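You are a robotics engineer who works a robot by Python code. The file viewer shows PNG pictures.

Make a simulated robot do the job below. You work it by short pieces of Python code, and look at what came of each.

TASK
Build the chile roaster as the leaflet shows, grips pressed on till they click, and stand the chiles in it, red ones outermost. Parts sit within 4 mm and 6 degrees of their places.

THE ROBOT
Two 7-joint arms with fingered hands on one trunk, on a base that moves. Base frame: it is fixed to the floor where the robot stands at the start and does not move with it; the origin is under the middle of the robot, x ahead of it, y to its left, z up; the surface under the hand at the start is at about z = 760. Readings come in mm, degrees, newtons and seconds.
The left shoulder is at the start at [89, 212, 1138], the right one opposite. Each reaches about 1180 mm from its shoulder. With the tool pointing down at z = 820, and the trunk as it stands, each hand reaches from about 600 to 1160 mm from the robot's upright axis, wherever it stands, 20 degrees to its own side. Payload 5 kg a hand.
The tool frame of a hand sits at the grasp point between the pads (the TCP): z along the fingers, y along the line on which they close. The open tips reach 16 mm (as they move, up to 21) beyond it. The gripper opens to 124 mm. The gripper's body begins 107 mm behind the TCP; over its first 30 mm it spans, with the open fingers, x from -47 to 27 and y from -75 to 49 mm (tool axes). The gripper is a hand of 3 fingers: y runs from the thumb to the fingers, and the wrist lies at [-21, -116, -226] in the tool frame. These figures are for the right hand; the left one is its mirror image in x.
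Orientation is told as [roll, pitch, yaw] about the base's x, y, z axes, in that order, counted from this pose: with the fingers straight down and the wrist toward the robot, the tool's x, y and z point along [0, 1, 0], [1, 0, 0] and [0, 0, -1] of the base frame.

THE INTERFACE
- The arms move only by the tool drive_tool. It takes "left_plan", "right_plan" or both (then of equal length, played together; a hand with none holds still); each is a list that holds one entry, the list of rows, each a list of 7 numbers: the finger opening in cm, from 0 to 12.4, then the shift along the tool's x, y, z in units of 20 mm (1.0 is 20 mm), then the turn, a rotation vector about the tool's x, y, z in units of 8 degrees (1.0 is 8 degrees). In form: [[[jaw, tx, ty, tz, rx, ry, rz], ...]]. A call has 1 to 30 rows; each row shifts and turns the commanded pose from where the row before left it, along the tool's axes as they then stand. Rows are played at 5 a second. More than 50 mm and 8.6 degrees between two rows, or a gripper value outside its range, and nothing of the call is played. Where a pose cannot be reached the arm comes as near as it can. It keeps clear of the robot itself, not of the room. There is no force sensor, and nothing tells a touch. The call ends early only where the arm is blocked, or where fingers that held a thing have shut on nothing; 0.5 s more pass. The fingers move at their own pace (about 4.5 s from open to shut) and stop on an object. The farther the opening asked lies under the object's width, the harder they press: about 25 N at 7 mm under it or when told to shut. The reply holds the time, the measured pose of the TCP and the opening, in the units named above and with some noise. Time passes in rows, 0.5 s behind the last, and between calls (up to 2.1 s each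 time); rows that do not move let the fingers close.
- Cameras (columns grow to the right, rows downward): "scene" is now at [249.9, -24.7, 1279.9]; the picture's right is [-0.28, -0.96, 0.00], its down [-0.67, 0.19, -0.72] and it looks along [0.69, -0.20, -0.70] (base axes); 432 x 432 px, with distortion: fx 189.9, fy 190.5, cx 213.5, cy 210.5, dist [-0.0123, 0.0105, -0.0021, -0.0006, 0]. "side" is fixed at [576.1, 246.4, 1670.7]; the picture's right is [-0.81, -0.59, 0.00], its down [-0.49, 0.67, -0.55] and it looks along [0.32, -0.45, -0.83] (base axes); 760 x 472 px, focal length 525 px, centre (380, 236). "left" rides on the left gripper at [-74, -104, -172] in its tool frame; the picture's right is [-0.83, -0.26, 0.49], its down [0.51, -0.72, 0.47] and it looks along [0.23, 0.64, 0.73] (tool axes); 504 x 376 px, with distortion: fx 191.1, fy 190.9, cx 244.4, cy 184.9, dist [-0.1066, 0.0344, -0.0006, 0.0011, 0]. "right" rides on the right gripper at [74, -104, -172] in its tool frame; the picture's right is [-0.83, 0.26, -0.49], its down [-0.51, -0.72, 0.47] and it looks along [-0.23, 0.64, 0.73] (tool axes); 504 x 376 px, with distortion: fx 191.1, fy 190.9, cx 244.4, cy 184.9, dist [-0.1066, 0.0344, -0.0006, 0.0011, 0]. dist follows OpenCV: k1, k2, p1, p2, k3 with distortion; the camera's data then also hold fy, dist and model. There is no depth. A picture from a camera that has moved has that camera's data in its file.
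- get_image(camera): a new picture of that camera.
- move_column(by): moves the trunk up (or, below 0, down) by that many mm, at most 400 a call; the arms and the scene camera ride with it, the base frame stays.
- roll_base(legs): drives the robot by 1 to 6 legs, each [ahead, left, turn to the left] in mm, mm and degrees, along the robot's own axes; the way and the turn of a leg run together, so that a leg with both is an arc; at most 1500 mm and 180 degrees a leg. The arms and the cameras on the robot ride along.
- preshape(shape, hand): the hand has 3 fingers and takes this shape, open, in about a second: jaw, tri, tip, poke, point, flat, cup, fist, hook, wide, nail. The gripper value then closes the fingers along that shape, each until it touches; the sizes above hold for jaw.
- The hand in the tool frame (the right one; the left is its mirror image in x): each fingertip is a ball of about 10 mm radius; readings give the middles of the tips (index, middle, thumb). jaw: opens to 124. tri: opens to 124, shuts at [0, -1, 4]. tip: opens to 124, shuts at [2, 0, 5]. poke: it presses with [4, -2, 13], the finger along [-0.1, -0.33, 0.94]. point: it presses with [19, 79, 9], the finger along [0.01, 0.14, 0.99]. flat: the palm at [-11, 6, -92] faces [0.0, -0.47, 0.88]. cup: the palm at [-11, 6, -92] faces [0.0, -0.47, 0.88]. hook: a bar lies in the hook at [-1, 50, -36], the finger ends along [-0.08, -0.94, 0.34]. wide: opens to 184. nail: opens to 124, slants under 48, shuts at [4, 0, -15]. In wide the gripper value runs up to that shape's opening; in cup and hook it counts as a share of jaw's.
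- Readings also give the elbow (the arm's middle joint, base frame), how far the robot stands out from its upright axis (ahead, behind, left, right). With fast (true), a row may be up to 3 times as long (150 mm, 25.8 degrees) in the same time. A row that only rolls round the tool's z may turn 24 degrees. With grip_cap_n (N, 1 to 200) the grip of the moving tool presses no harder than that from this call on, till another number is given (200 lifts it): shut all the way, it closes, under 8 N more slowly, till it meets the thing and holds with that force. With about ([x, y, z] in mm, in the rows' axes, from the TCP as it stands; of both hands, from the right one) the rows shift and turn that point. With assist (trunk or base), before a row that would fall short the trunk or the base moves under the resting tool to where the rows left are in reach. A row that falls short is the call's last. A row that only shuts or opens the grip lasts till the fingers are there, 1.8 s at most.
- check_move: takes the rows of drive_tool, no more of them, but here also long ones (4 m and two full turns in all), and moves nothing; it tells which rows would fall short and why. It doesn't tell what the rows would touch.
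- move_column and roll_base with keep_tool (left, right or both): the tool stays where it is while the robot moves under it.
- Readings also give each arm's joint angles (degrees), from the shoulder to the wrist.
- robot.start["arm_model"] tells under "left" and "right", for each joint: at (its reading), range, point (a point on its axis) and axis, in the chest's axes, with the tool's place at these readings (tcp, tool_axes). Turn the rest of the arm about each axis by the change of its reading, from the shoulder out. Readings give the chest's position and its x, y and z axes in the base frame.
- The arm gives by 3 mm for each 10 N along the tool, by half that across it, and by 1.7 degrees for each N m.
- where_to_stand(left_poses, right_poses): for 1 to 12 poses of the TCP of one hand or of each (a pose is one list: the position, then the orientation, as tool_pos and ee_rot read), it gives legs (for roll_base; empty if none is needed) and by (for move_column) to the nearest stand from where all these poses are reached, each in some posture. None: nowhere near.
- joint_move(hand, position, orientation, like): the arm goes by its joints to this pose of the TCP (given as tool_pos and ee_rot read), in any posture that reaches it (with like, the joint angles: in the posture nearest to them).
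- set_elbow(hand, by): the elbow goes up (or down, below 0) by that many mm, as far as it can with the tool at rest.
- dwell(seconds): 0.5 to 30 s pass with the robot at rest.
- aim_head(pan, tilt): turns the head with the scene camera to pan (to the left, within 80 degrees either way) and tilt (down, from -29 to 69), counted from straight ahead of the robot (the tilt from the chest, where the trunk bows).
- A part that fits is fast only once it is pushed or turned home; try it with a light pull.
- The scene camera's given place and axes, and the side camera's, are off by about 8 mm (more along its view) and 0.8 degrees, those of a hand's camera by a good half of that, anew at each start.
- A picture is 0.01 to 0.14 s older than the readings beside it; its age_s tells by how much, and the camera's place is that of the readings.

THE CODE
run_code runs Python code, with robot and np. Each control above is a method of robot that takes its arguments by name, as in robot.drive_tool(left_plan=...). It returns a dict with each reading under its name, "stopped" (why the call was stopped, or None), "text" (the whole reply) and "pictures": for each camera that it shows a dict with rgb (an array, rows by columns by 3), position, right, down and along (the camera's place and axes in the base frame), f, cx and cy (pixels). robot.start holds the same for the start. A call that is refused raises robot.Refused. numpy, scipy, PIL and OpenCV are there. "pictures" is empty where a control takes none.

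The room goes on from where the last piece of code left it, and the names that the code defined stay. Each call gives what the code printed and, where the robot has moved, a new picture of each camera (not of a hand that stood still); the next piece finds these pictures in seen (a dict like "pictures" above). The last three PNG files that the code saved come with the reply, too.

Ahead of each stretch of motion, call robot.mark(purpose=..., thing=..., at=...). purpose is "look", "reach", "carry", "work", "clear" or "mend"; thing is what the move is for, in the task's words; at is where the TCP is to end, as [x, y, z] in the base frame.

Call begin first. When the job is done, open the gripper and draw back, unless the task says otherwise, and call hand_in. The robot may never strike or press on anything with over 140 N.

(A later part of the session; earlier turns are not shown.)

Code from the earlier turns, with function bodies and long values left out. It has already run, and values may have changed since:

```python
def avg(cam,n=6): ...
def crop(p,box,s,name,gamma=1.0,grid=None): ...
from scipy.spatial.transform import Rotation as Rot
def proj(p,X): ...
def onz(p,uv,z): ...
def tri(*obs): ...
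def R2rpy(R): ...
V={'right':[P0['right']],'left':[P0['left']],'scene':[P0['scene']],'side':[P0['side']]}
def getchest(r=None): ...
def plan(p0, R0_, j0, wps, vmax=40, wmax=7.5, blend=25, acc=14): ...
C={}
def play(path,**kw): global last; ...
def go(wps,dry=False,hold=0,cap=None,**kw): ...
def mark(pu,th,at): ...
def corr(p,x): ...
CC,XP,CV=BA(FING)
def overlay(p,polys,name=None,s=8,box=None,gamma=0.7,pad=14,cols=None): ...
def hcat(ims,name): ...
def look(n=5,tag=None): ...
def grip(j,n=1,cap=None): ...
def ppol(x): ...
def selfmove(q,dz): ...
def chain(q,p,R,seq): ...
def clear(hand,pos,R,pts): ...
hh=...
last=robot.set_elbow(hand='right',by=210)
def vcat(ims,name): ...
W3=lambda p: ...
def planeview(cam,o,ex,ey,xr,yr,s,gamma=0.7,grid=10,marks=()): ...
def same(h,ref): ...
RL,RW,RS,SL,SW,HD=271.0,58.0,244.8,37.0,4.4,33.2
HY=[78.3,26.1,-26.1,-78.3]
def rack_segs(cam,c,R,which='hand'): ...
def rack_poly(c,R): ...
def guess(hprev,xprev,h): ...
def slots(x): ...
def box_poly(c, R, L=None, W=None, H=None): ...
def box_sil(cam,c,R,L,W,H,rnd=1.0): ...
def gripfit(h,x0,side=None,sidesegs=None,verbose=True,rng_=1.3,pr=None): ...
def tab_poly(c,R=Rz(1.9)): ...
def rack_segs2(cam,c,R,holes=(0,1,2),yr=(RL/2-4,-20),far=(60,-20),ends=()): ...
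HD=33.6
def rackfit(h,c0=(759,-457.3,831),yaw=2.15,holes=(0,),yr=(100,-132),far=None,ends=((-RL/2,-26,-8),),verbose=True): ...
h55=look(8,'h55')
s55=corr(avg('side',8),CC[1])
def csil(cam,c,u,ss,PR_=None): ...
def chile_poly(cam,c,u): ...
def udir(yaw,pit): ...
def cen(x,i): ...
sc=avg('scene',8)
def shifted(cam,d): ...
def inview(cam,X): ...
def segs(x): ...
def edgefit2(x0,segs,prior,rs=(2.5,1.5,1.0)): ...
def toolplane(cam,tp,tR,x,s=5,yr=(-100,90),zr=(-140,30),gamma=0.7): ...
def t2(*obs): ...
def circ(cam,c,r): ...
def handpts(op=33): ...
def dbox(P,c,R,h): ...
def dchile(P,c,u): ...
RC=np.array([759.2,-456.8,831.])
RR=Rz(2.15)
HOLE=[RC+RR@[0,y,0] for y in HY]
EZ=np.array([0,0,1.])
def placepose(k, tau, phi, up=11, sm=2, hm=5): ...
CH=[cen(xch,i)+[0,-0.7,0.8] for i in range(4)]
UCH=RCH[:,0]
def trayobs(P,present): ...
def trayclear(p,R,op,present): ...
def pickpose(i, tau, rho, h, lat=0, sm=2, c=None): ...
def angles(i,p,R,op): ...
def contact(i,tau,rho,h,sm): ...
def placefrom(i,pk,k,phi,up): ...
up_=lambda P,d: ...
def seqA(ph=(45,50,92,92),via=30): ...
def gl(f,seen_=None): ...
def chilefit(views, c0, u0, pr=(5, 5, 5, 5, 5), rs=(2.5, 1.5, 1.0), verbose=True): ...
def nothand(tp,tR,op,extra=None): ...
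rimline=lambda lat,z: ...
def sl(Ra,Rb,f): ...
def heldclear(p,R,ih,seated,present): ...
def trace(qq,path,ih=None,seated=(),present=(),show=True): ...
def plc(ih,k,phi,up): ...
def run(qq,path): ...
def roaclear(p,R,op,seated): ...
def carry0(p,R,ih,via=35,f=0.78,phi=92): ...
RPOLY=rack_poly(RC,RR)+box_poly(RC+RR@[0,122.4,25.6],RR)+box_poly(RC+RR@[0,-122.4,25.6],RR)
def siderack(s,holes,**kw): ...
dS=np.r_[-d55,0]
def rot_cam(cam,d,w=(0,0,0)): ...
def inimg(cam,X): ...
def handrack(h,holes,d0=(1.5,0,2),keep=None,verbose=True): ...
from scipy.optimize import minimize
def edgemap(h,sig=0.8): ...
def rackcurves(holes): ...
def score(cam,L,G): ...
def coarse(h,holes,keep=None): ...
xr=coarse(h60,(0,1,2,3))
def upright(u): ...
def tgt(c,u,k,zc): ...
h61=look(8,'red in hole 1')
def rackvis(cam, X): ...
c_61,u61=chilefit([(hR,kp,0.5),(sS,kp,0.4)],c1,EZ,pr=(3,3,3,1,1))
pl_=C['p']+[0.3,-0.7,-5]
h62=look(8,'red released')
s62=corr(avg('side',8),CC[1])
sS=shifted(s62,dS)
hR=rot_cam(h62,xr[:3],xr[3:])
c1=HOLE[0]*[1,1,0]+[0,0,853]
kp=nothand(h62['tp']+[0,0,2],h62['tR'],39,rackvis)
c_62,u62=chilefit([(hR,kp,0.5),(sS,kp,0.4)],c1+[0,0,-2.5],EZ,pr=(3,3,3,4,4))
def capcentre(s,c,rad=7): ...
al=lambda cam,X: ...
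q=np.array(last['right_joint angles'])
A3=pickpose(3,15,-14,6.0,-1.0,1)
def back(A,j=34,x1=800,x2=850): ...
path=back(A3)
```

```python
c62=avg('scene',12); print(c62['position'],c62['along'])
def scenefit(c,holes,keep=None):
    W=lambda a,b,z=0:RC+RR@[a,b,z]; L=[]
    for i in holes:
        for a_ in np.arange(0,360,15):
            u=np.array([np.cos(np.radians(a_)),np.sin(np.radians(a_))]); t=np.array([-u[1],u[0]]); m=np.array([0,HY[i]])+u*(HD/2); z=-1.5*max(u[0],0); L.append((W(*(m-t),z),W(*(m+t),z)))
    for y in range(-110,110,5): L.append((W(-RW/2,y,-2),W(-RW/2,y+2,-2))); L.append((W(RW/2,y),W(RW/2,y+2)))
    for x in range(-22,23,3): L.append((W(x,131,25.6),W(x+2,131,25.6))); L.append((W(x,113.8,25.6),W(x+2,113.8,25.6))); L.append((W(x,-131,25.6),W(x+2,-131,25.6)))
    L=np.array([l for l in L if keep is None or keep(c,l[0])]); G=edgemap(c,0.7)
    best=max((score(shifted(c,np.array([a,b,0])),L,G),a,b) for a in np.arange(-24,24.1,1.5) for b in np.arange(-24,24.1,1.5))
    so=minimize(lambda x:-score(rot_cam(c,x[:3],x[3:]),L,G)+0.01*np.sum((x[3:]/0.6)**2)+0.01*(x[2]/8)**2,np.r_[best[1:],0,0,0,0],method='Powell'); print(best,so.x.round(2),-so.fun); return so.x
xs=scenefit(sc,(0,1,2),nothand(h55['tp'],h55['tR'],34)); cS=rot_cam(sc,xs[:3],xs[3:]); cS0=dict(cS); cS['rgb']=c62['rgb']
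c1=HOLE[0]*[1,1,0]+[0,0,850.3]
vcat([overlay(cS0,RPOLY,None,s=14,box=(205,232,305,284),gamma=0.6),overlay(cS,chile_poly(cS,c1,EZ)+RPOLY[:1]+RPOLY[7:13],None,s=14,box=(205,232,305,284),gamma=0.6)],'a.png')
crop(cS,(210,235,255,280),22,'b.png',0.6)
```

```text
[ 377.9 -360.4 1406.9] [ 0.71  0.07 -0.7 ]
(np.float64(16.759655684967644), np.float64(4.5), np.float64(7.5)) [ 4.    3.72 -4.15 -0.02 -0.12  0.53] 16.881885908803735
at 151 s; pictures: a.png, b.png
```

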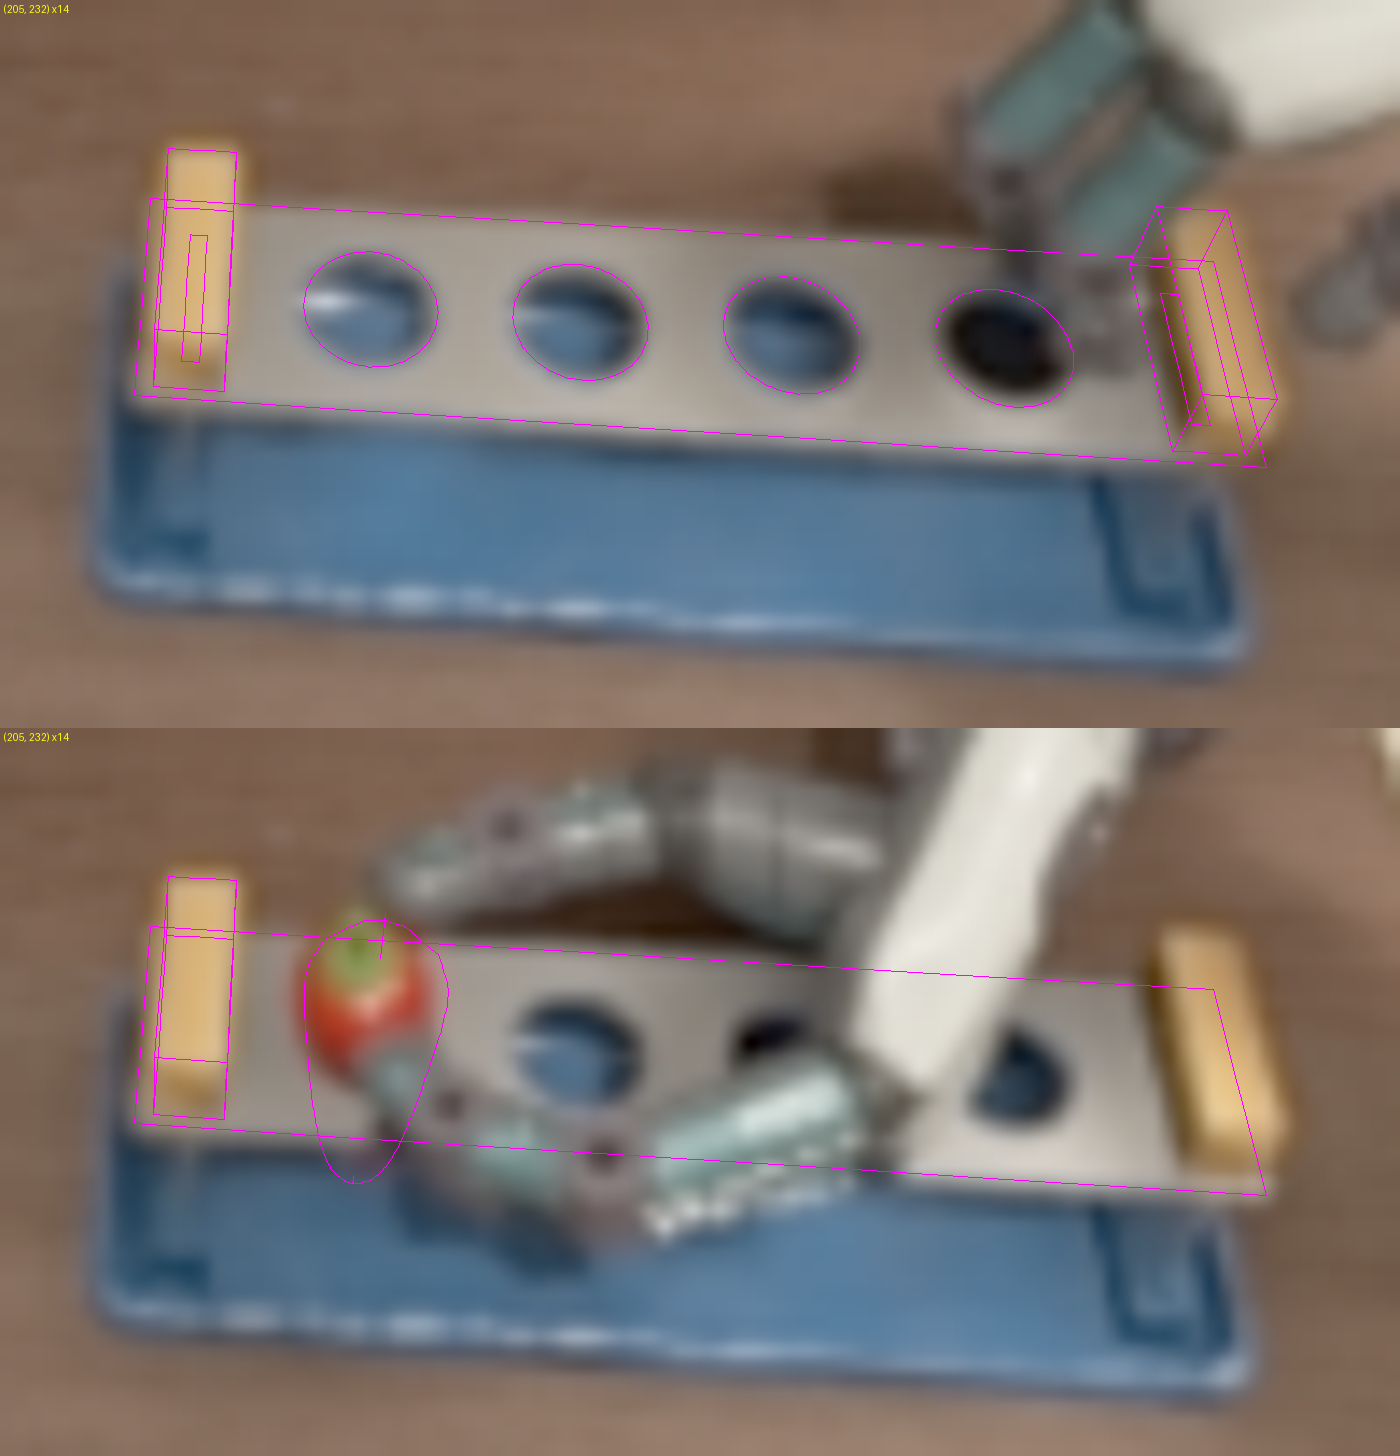

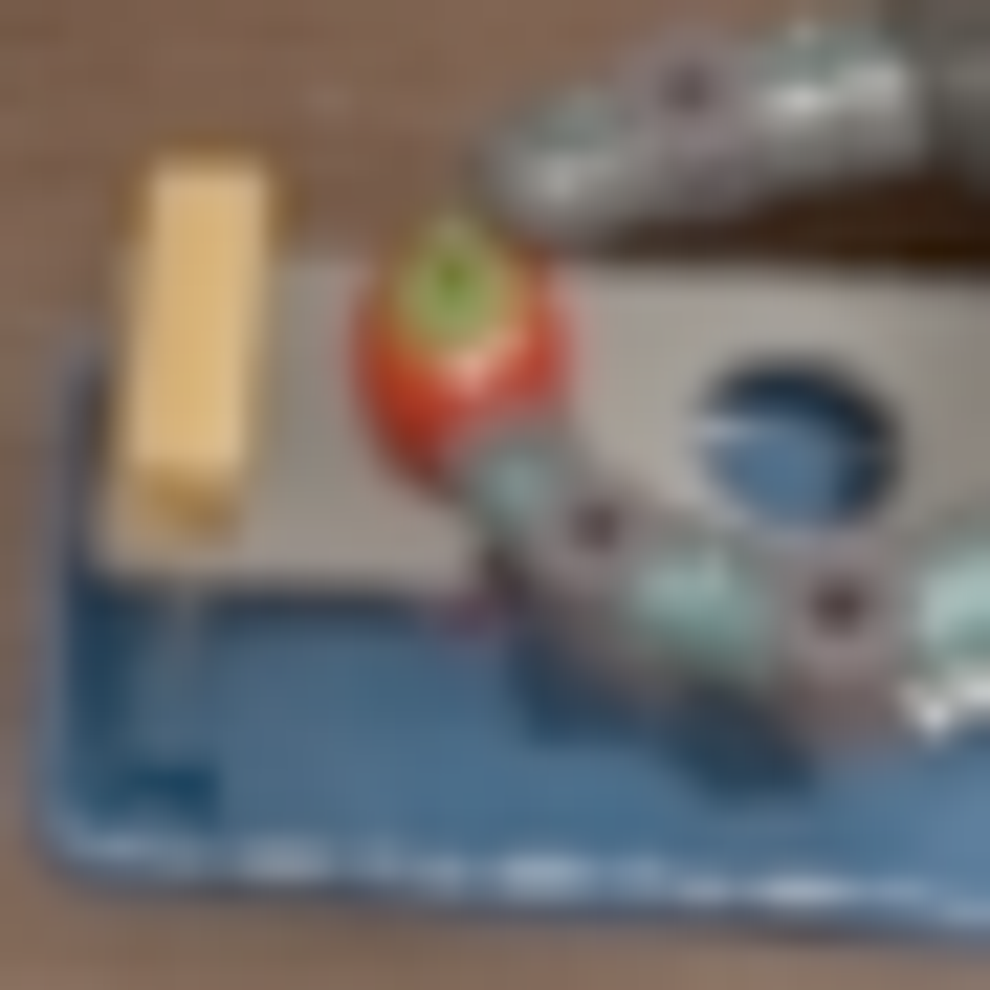

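```python
capS=(470+(1290-904)/15,180+398/15); capC=(210+454/22,235+292/22); tipC=(210+472/22,235+628/22); tipH=(165+128/8,155+288/8)
print('cap',tri((sS,capS),(cS,capC)))
print('tip',tri((hR,tipH),(cS,tipC)))
def rk(h,X):   # hand-frame point -> rack frame
    return h['position']+xr[:3]+Rot.from_rotvec(np.radians(xr[3:])).as_matrix()@(np.asarray(X)-h['position'])
Tt=np.array([rk(h62,t) for t in np.array(h62['tips'])@h62['tR'].T+h62['tp']]); print(Tt)
def kpS(cam,X): return kp(cam,X) and (X[2]>835 or X[2]<772)
c_62,u62=chilefit([(hR,kp,0.5),(sS,kp,0.4),(cS,kpS,0.25)],c1+[-2,4,0],np.array([-0.05,0.09,1])/np.linalg.norm([-0.05,0.09,1]),pr=(3,3,3,6,6),rs=(1.3,1.0))
print('tilt',np.degrees(np.arccos(u62[2])))
hcat([overlay(cS,chile_poly(cS,c_62,u62)+[circ(cS,t,10) for t in Tt],None,s=16,box=(210,235,255,280),gamma=0.6),overlay(sS,chile_poly(sS,c_62,u62)+[circ(sS,t,10) for t in Tt],None,s=12,box=(470,180,530,240),gamma=0.6),overlay(hR,chile_poly(hR,c_62,u62)+[circ(hR,t,10) for t in Tt],None,s=6,box=(170,155,278,268),gamma=0.5)],'a.png')
```

```text
cap (array([ 753.92, -372.8 ,  866.57]), [array([-0.2, -0.6]), array([-0.2,  0.3])])
tip (array([ 758.21, -382.4 ,  765.65]), [array([ 0. , -0.6]), array([-0.1, -0.2])])
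[[ 727.71 -387.95  839.35]
 [ 725.56 -382.27  864.04]
 [ 787.92 -384.49  851.08]]
chile [ 754.9 -375.4  849.8] u [-0.    0.03  1.  ] tip [ 755.1 -377.6  764.8] d [ 0.6 -0.8 -0.5 -3.1  3.3] sd [0.4 0.5 0.9 1.7 2.2] n 28 med 0.44
tilt 1.4981414409331828
at 151 s; pictures: none, as the robot has not moved
```

```python
cap_=np.array([753.9,-372.8,866.5]); tip_=np.array([758.2,-382.4,765.6]); ut_=(cap_-tip_)/np.linalg.norm(cap_-tip_); ct_=tip_+85*ut_; print(ct_,np.degrees(np.arccos(ut_[2])))
def three(c,u,name,extra=(),k=0):
    a=proj(cS,HOLE[k]).astype(int); b=proj(sS,HOLE[k]).astype(int)
    hcat([overlay(cS,chile_poly(cS,c,u)+[circ(cS,t,10) for t in extra],None,s=16,box=(a[0]-18,a[1]-19,a[0]+18,a[1]+21),gamma=0.6),overlay(sS,chile_poly(sS,c,u)+[circ(sS,t,10) for t in extra],None,s=13,box=(b[0]-22,b[1]-30,b[0]+26,b[1]+20),gamma=0.6),overlay(hR,chile_poly(hR,c,u)+[circ(hR,t,10) for t in extra],None,s=6,box=(170,155,278,263),gamma=0.5)],name)
three(ct_,ut_,'t1.png',Tt); three(c_62,u62,'t2.png')
```

```text
[ 754.6  -374.36  850.14] 5.951701776524284
at 151 s; pictures: t1.png, t2.png
```

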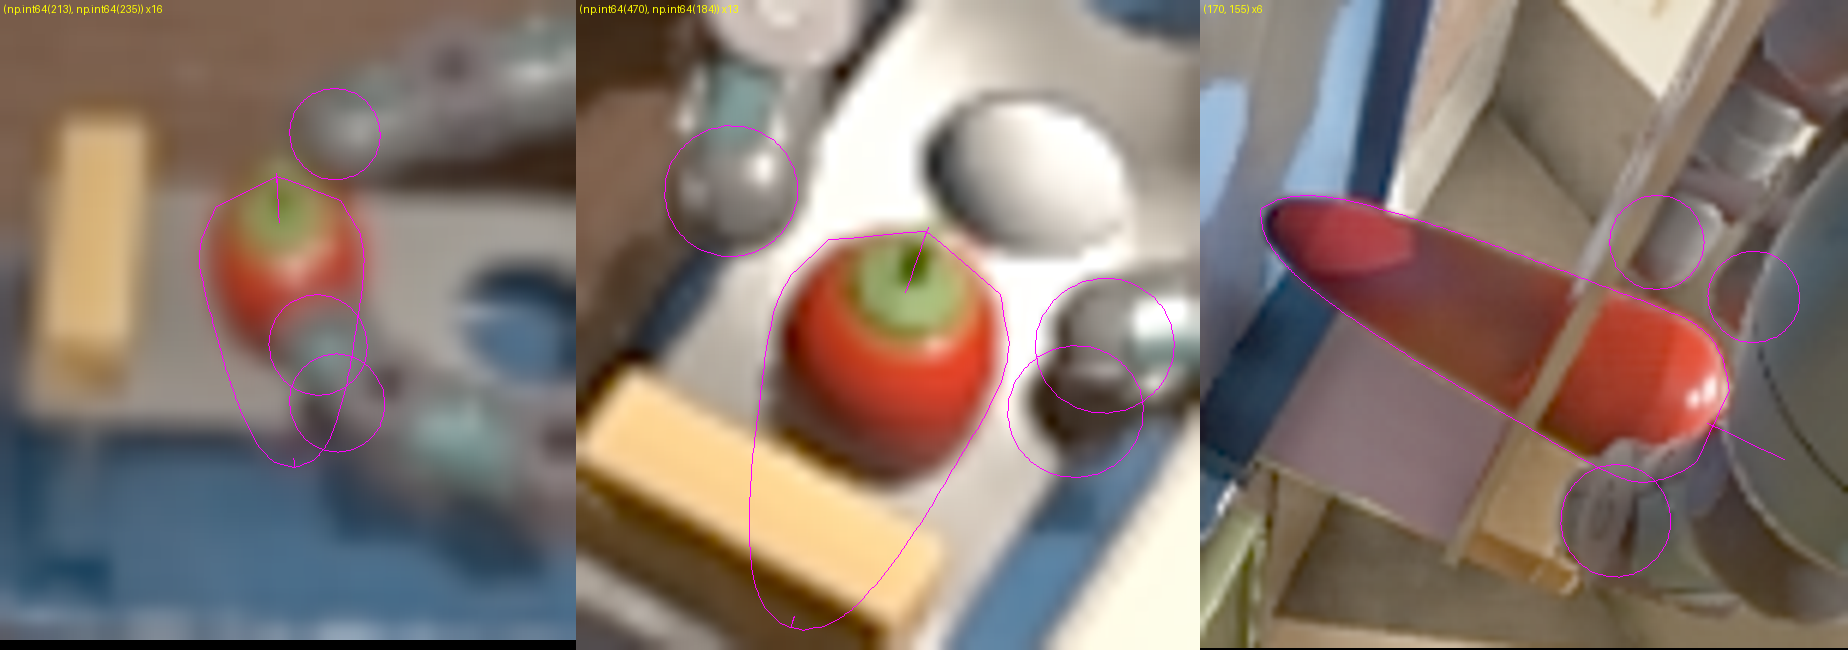

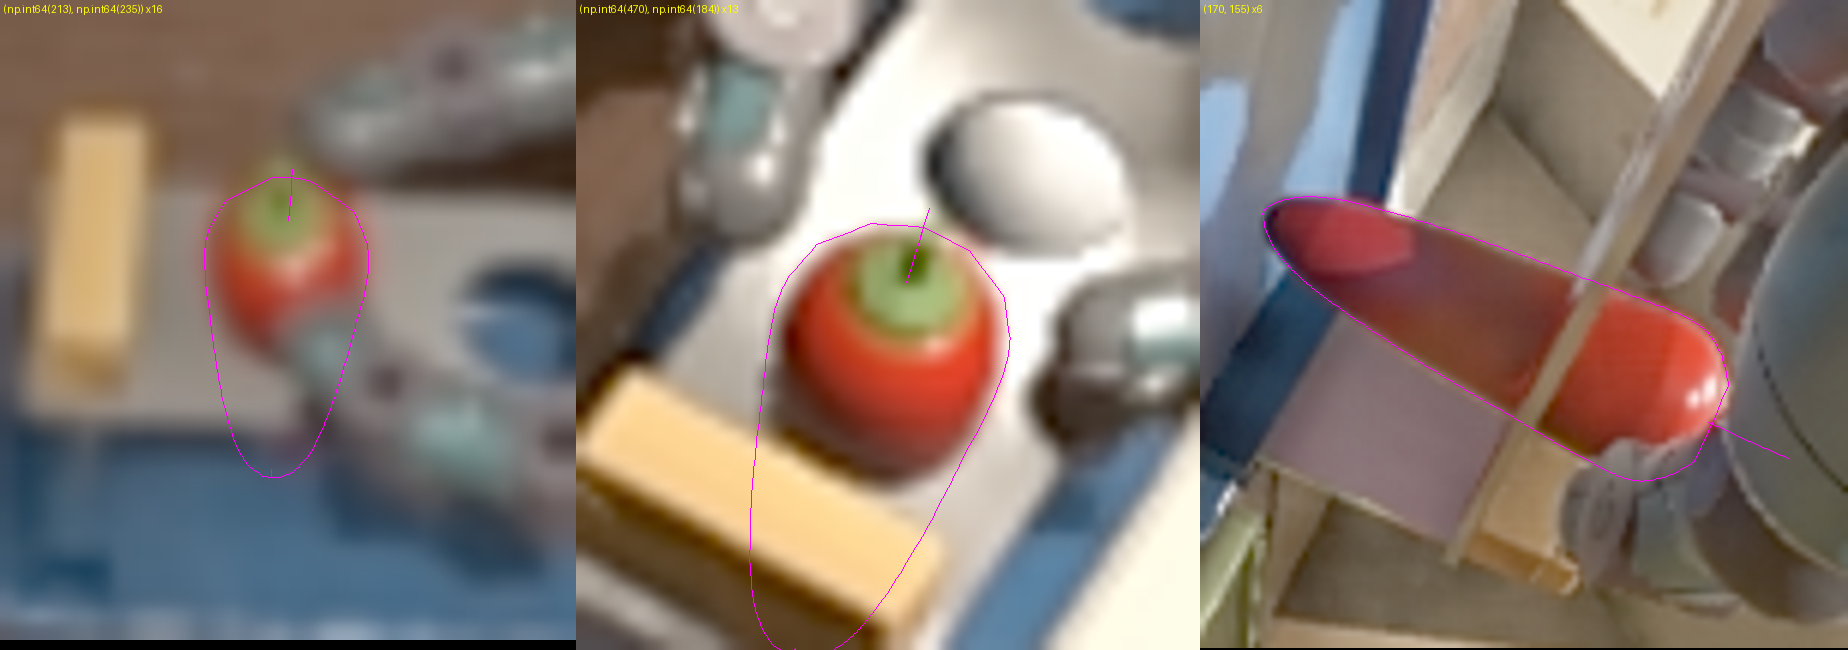

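```python
Fp=C['p']+[-1.3,6.6,1.0]; FR=C['R'].copy()
cv=HOLE[0]*[1,1,0]+[0,0,850.5]; Tm=upright(ut_).T
offc=rk(h62,h62['tp'])-C['p']   # rack frame minus commanded
gp=ct_+Tm@(Fp+offc-cv)-offc; gR=Tm@FR
print(gp-C['p'],roaclear(gp+offc,gR,39,[])[:3])
mark('mend','red chile',Fp)
go([(gp,gR,40)],vmax=8,wmax=4)
grip(0,2,cap=6)
def views(tag):
    global hR,sS,cS,hh
    hh=look(8,tag); hR=rot_cam(hh,xr[:3],xr[3:]); sS=shifted(corr(avg('side',8),CC[1]),dS); cS=dict(cS0); cS['rgb']=avg('scene',12)['rgb']; V.append((hR,sS,cS))
    return np.array([rk(hh,t) for t in np.array(hh['tips'])@hh['tR'].T+hh['tp']])
V=[]
Tt=views('red regripped'); print(Tt)
three(ct_,ut_,'t1.png')
```

```text
[-3.02 10.91  0.96] [(-0.5, 'index-rack'), (11.0, 'thumb-rack'), (17.5, 'middle-gripL')]
t 151.8 stopped None pos [ 755.2 -380.4  851.1] rot [-72.8, 3.9, -177.2] open 39.5 | meas-cmd [ 2.4  -1.43  0.28] [ 0.16 -0.14  0.19]
   q [110.2, 63.4, -122.7, 100.9, -11.0, 61.7, -25.6] elbow [686.4, -883.7, 1216.6] chest [ 215.5 -399.4 1264.2] clear 39 wrist-roaster tips [[9.3, 30.1, 4.8], [-16.0, 30.0, 4.8], [-0.1, -31.7, 3.5]]
t 153.5 stopped None pos [ 755.2 -380.5  851.2] rot [-72.8, 3.8, -177.2] open 28.4 | meas-cmd [ 2.4  -1.53  0.38] [ 0.16 -0.04  0.19]
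   q [110.2, 63.4, -122.7, 100.8, -10.9, 61.8, -25.6] elbow [686.4, -883.7, 1216.6] chest [ 215.5 -399.5 1264.2] clear 39 wrist-roaster tips [[8.8, 25.6, 5.0], [-15.3, 19.2, 4.4], [0.0, -27.4, 3.4]]
view 63 red regripped tool [ 754.22 -380.57  850.31] [ -72.81    3.83 -177.19] minus cmd [ 1.42 -1.59 -0.51]
[[ 728.31 -377.22  840.6 ]
 [ 732.74 -370.5   864.21]
 [ 780.44 -373.98  853.3 ]]
at 153 s; pictures: scene, right, side, t1.png
```

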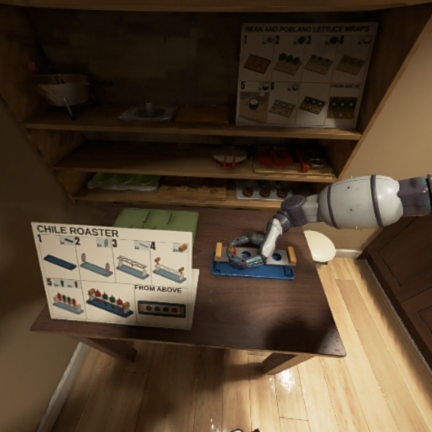

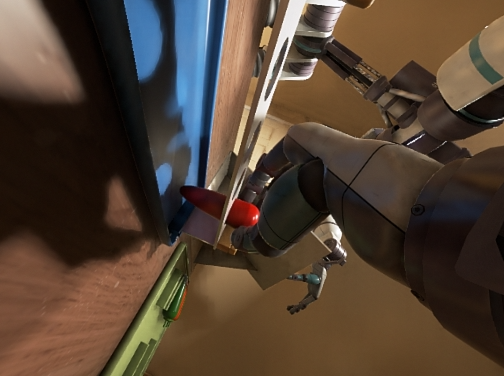

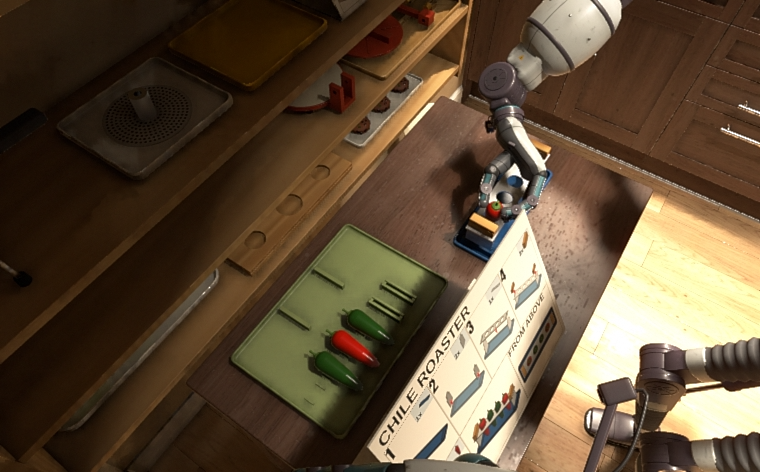

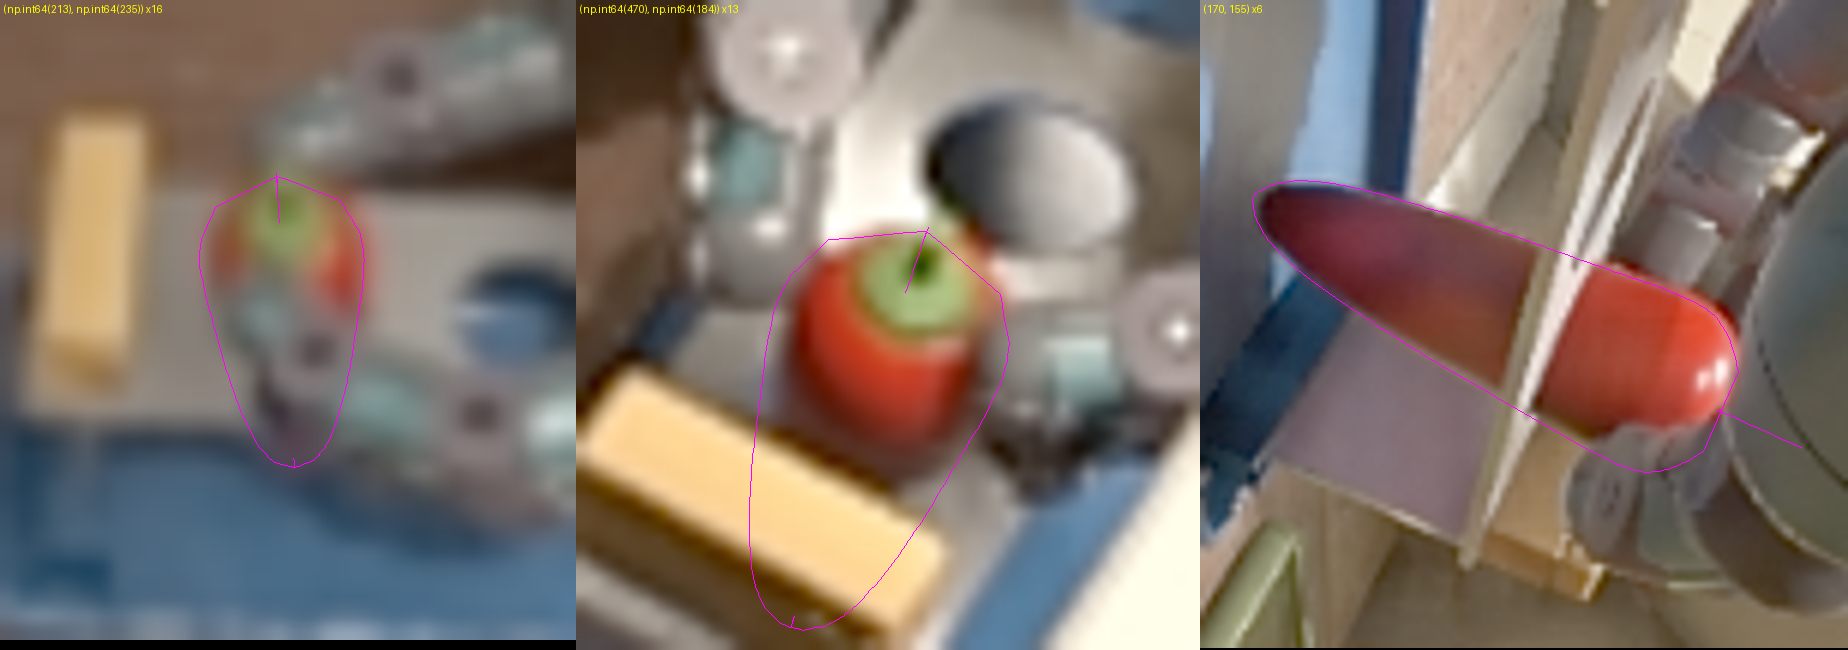

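```python
cap2=tri((sS,(470+(916-576)/13,184+295/13)),(cS,(213+284/16,235+217/16)))[0]; print(cap2)
u2=(cap2-tip_)/np.linalg.norm(cap2-tip_); c2=tip_+85*u2; print(c2,np.degrees(np.arccos(u2[2])))
ihR=(hh['tR'].T@(c2-rk(hh,hh['tp'])),hh['tR'].T@u2)
p2,R2=tgt(c2,u2,0,850.6); print(p2-C['p'],R2rpy(R2))
go([(C['p']+[0,0,2.5],C['R'],0),(p2+[0,0,2.5],R2,0)],vmax=6,wmax=3,blend=2)
Tt=views('red straightened'); print(Tt)
c3=rk(hh,hh['tp'])+hh['tR']@ihR[0]; u3=hh['tR']@ihR[1]; print(c3,u3)
three(HOLE[0]*[1,1,0]+[0,0,853.1],EZ,'t1.png')
hcat([crop(V[-2][0],(170,165,270,250),9,None,0.5),crop(V[-1][0],(170,165,270,250),9,None,0.5)],'t2.png')
```

```text
[ 753.15 -373.26  866.12]
[ 753.95 -374.71  850.15] 5.9309089911433714
[ 2.34 -3.89  0.12] [ -77.95    1.12 -177.6 ]
t 154.5 stopped None pos [ 758.  -384.   853.1] rot [-78.0, 1.1, -177.5] open 27.6 | meas-cmd [ 2.86 -1.14 -0.34] [0.05 0.02 0.11]
   q [106.5, 63.1, -120.5, 97.9, -6.5, 66.5, -30.2] elbow [688.9, -882.2, 1199.3] chest [ 215.8 -399.5 1264.2] clear 26 cam-table tips [[9.4, 24.5, 4.7], [-15.1, 18.8, 5.7], [0.0, -27.4, 3.4]]
view 64 red straightened tool [ 757.4  -383.88  853.46] [ -77.94    1.21 -177.48] minus cmd [ 2.26 -1.02  0.02]
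[[ 731.94 -379.96  844.64]
 [ 736.77 -373.7   868.54]
 [ 783.5  -377.38  855.5 ]]
[ 756.89 -377.88  853.6 ] [-0.  0.  1.]
at 155 s; pictures: scene, right, side, t1.png, t2.png
```

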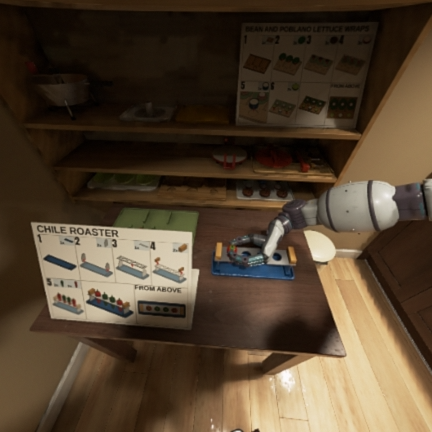

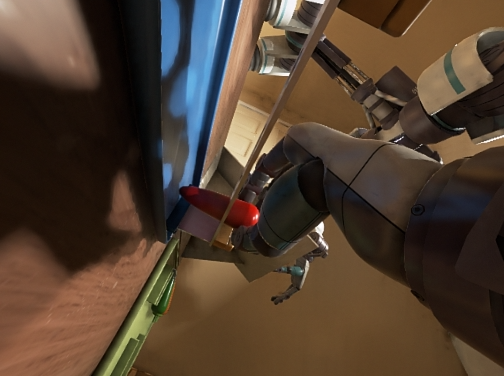

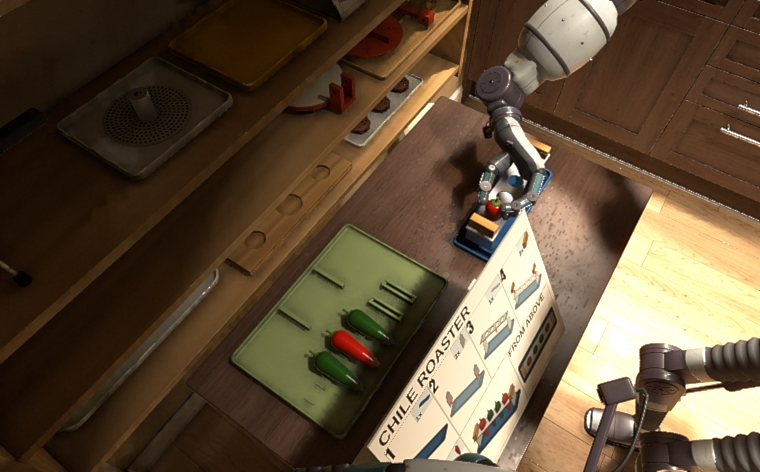

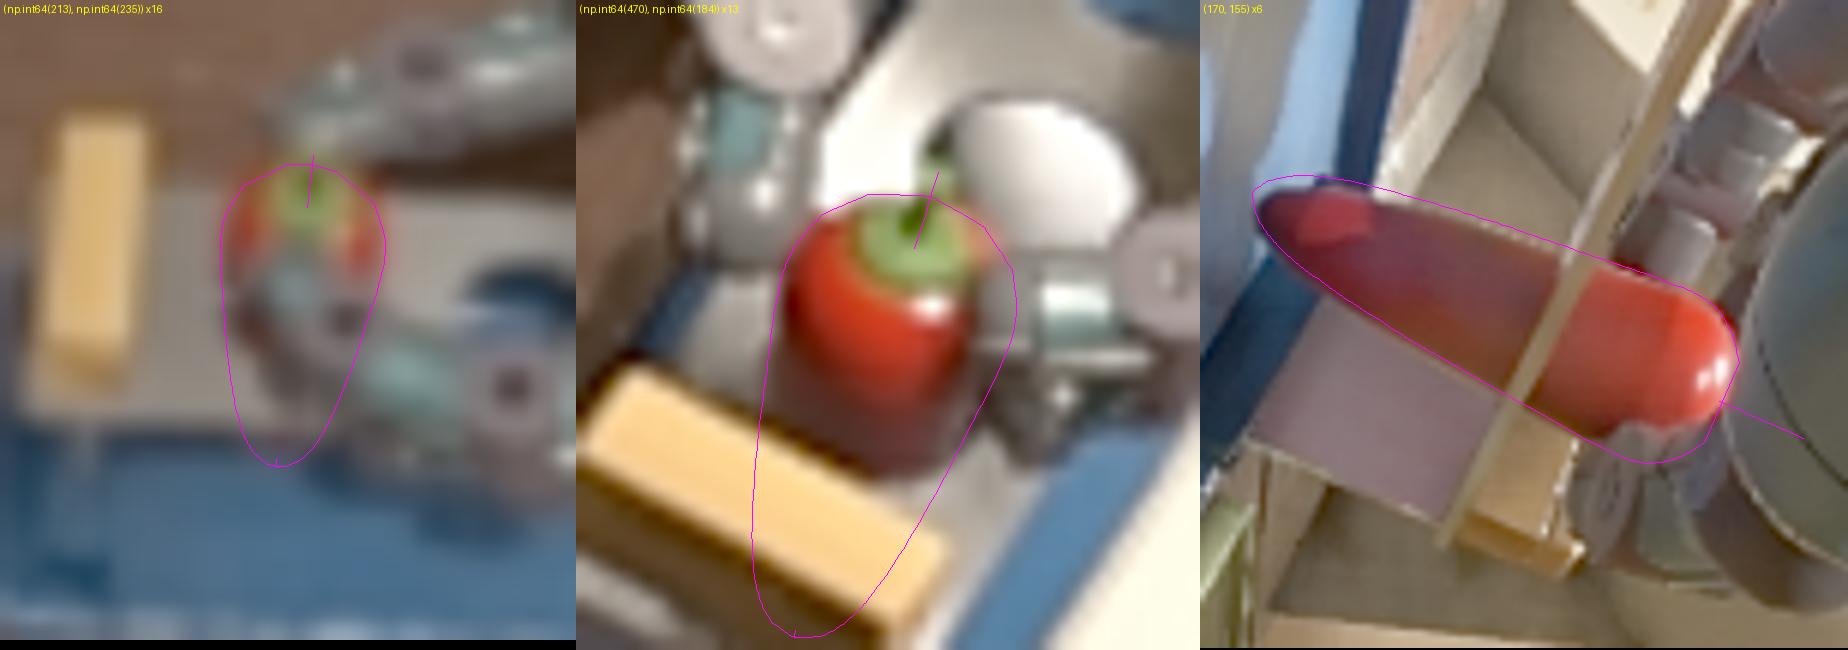

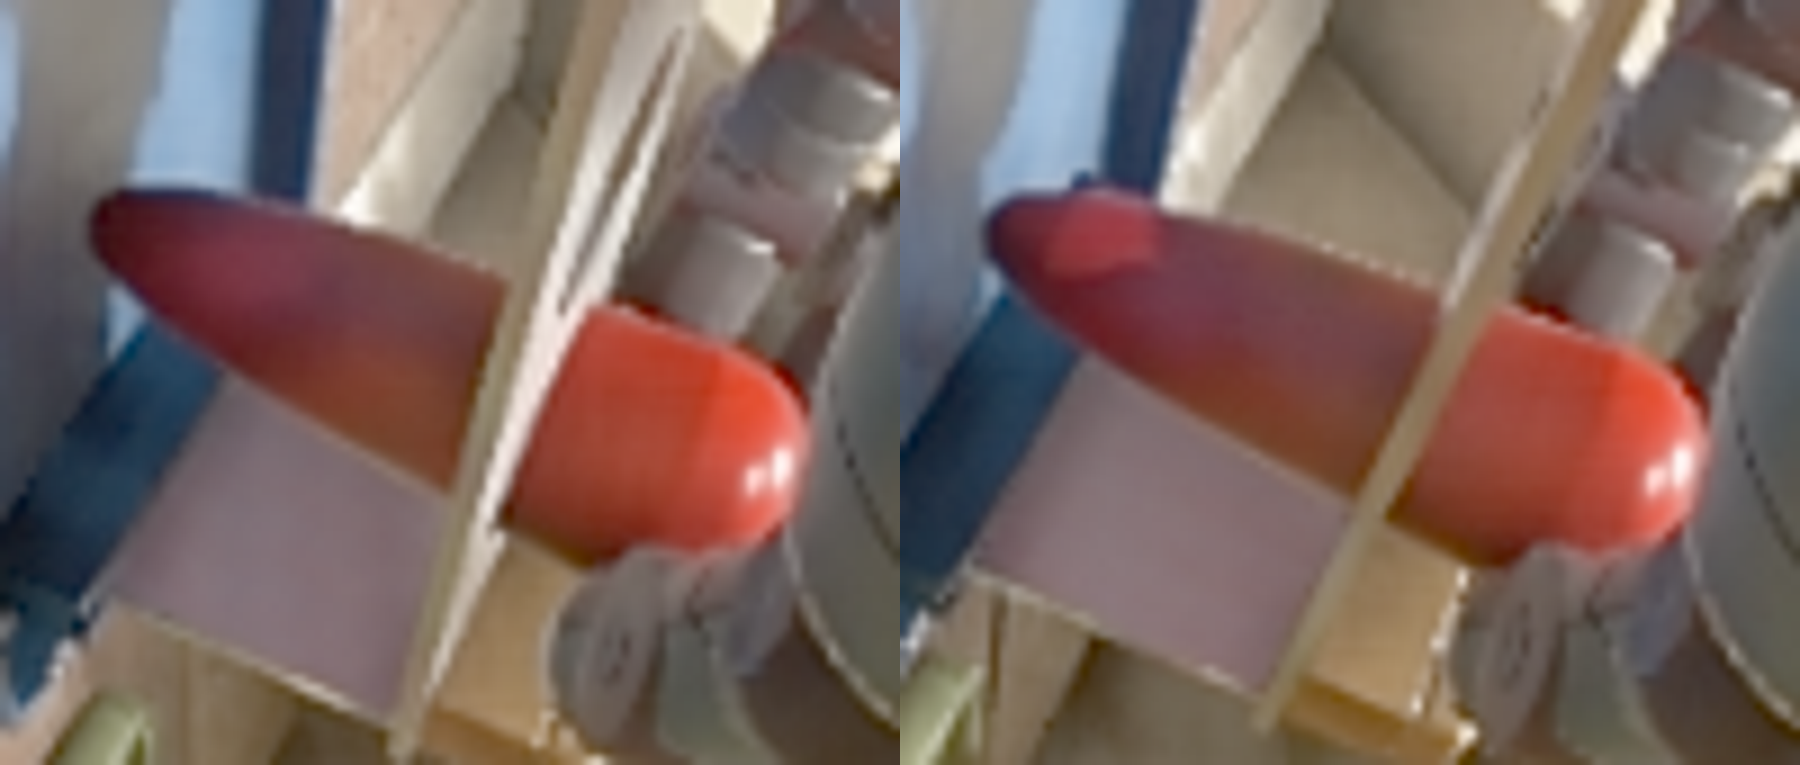

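```python
u3=np.array([-1.0,-0.4,100]); u3/=np.linalg.norm(u3); c3=HOLE[0]*[1,1,0]+[0.3,0.2,853.4]
p2,R2=tgt(c3,u3,0,849.9)
go([(p2,R2,0)],vmax=4)
mark('clear','red chile',p2+[0,-6,52])
play([(p2,R2,34),(p2,R2,41)])
Tt=views('red stood'); print(Tt)
three(HOLE[0]*[1,1,0]+[0,0,850.5],EZ,'t1.png')
```

```text
t 155.1 stopped None pos [ 755.6 -384.6  850.5] rot [-78.0, 0.7, -177.5] open 27.6 | meas-cmd [ 0.76 -1.54  0.53] [ 0.26 -0.16  0.1 ]
   q [106.1, 62.9, -120.4, 97.6, -6.2, 66.7, -30.2] elbow [688.6, -882.8, 1198.9] chest [ 215.6 -399.5 1264.2] clear 22 cam-table tips [[9.4, 24.5, 4.7], [-15.1, 18.8, 5.7], [0.0, -27.4, 3.4]]
t 156.7 stopped None pos [ 755.6 -384.7  850.2] rot [-77.9, 0.8, -177.5] open 39.0 | meas-cmd [ 0.76 -1.64  0.23] [ 0.17 -0.26  0.1 ]
   q [106.1, 62.9, -120.4, 97.6, -6.3, 66.7, -30.3] elbow [688.6, -882.8, 1198.9] chest [ 215.6 -399.5 1264.2] clear 23 cam-table tips [[9.7, 29.8, 3.7], [-16.4, 29.5, 4.5], [0.0, -32.2, 3.0]]
view 65 red stood tool [ 755.86 -383.92  849.41] [ -77.93    0.81 -177.53] minus cmd [ 1.02 -0.86 -0.56]
[[ 725.06 -381.21  840.57]
 [ 724.63 -375.    865.93]
 [ 786.77 -377.67  851.44]]
at 157 s; pictures: scene, right, side, t1.png
```

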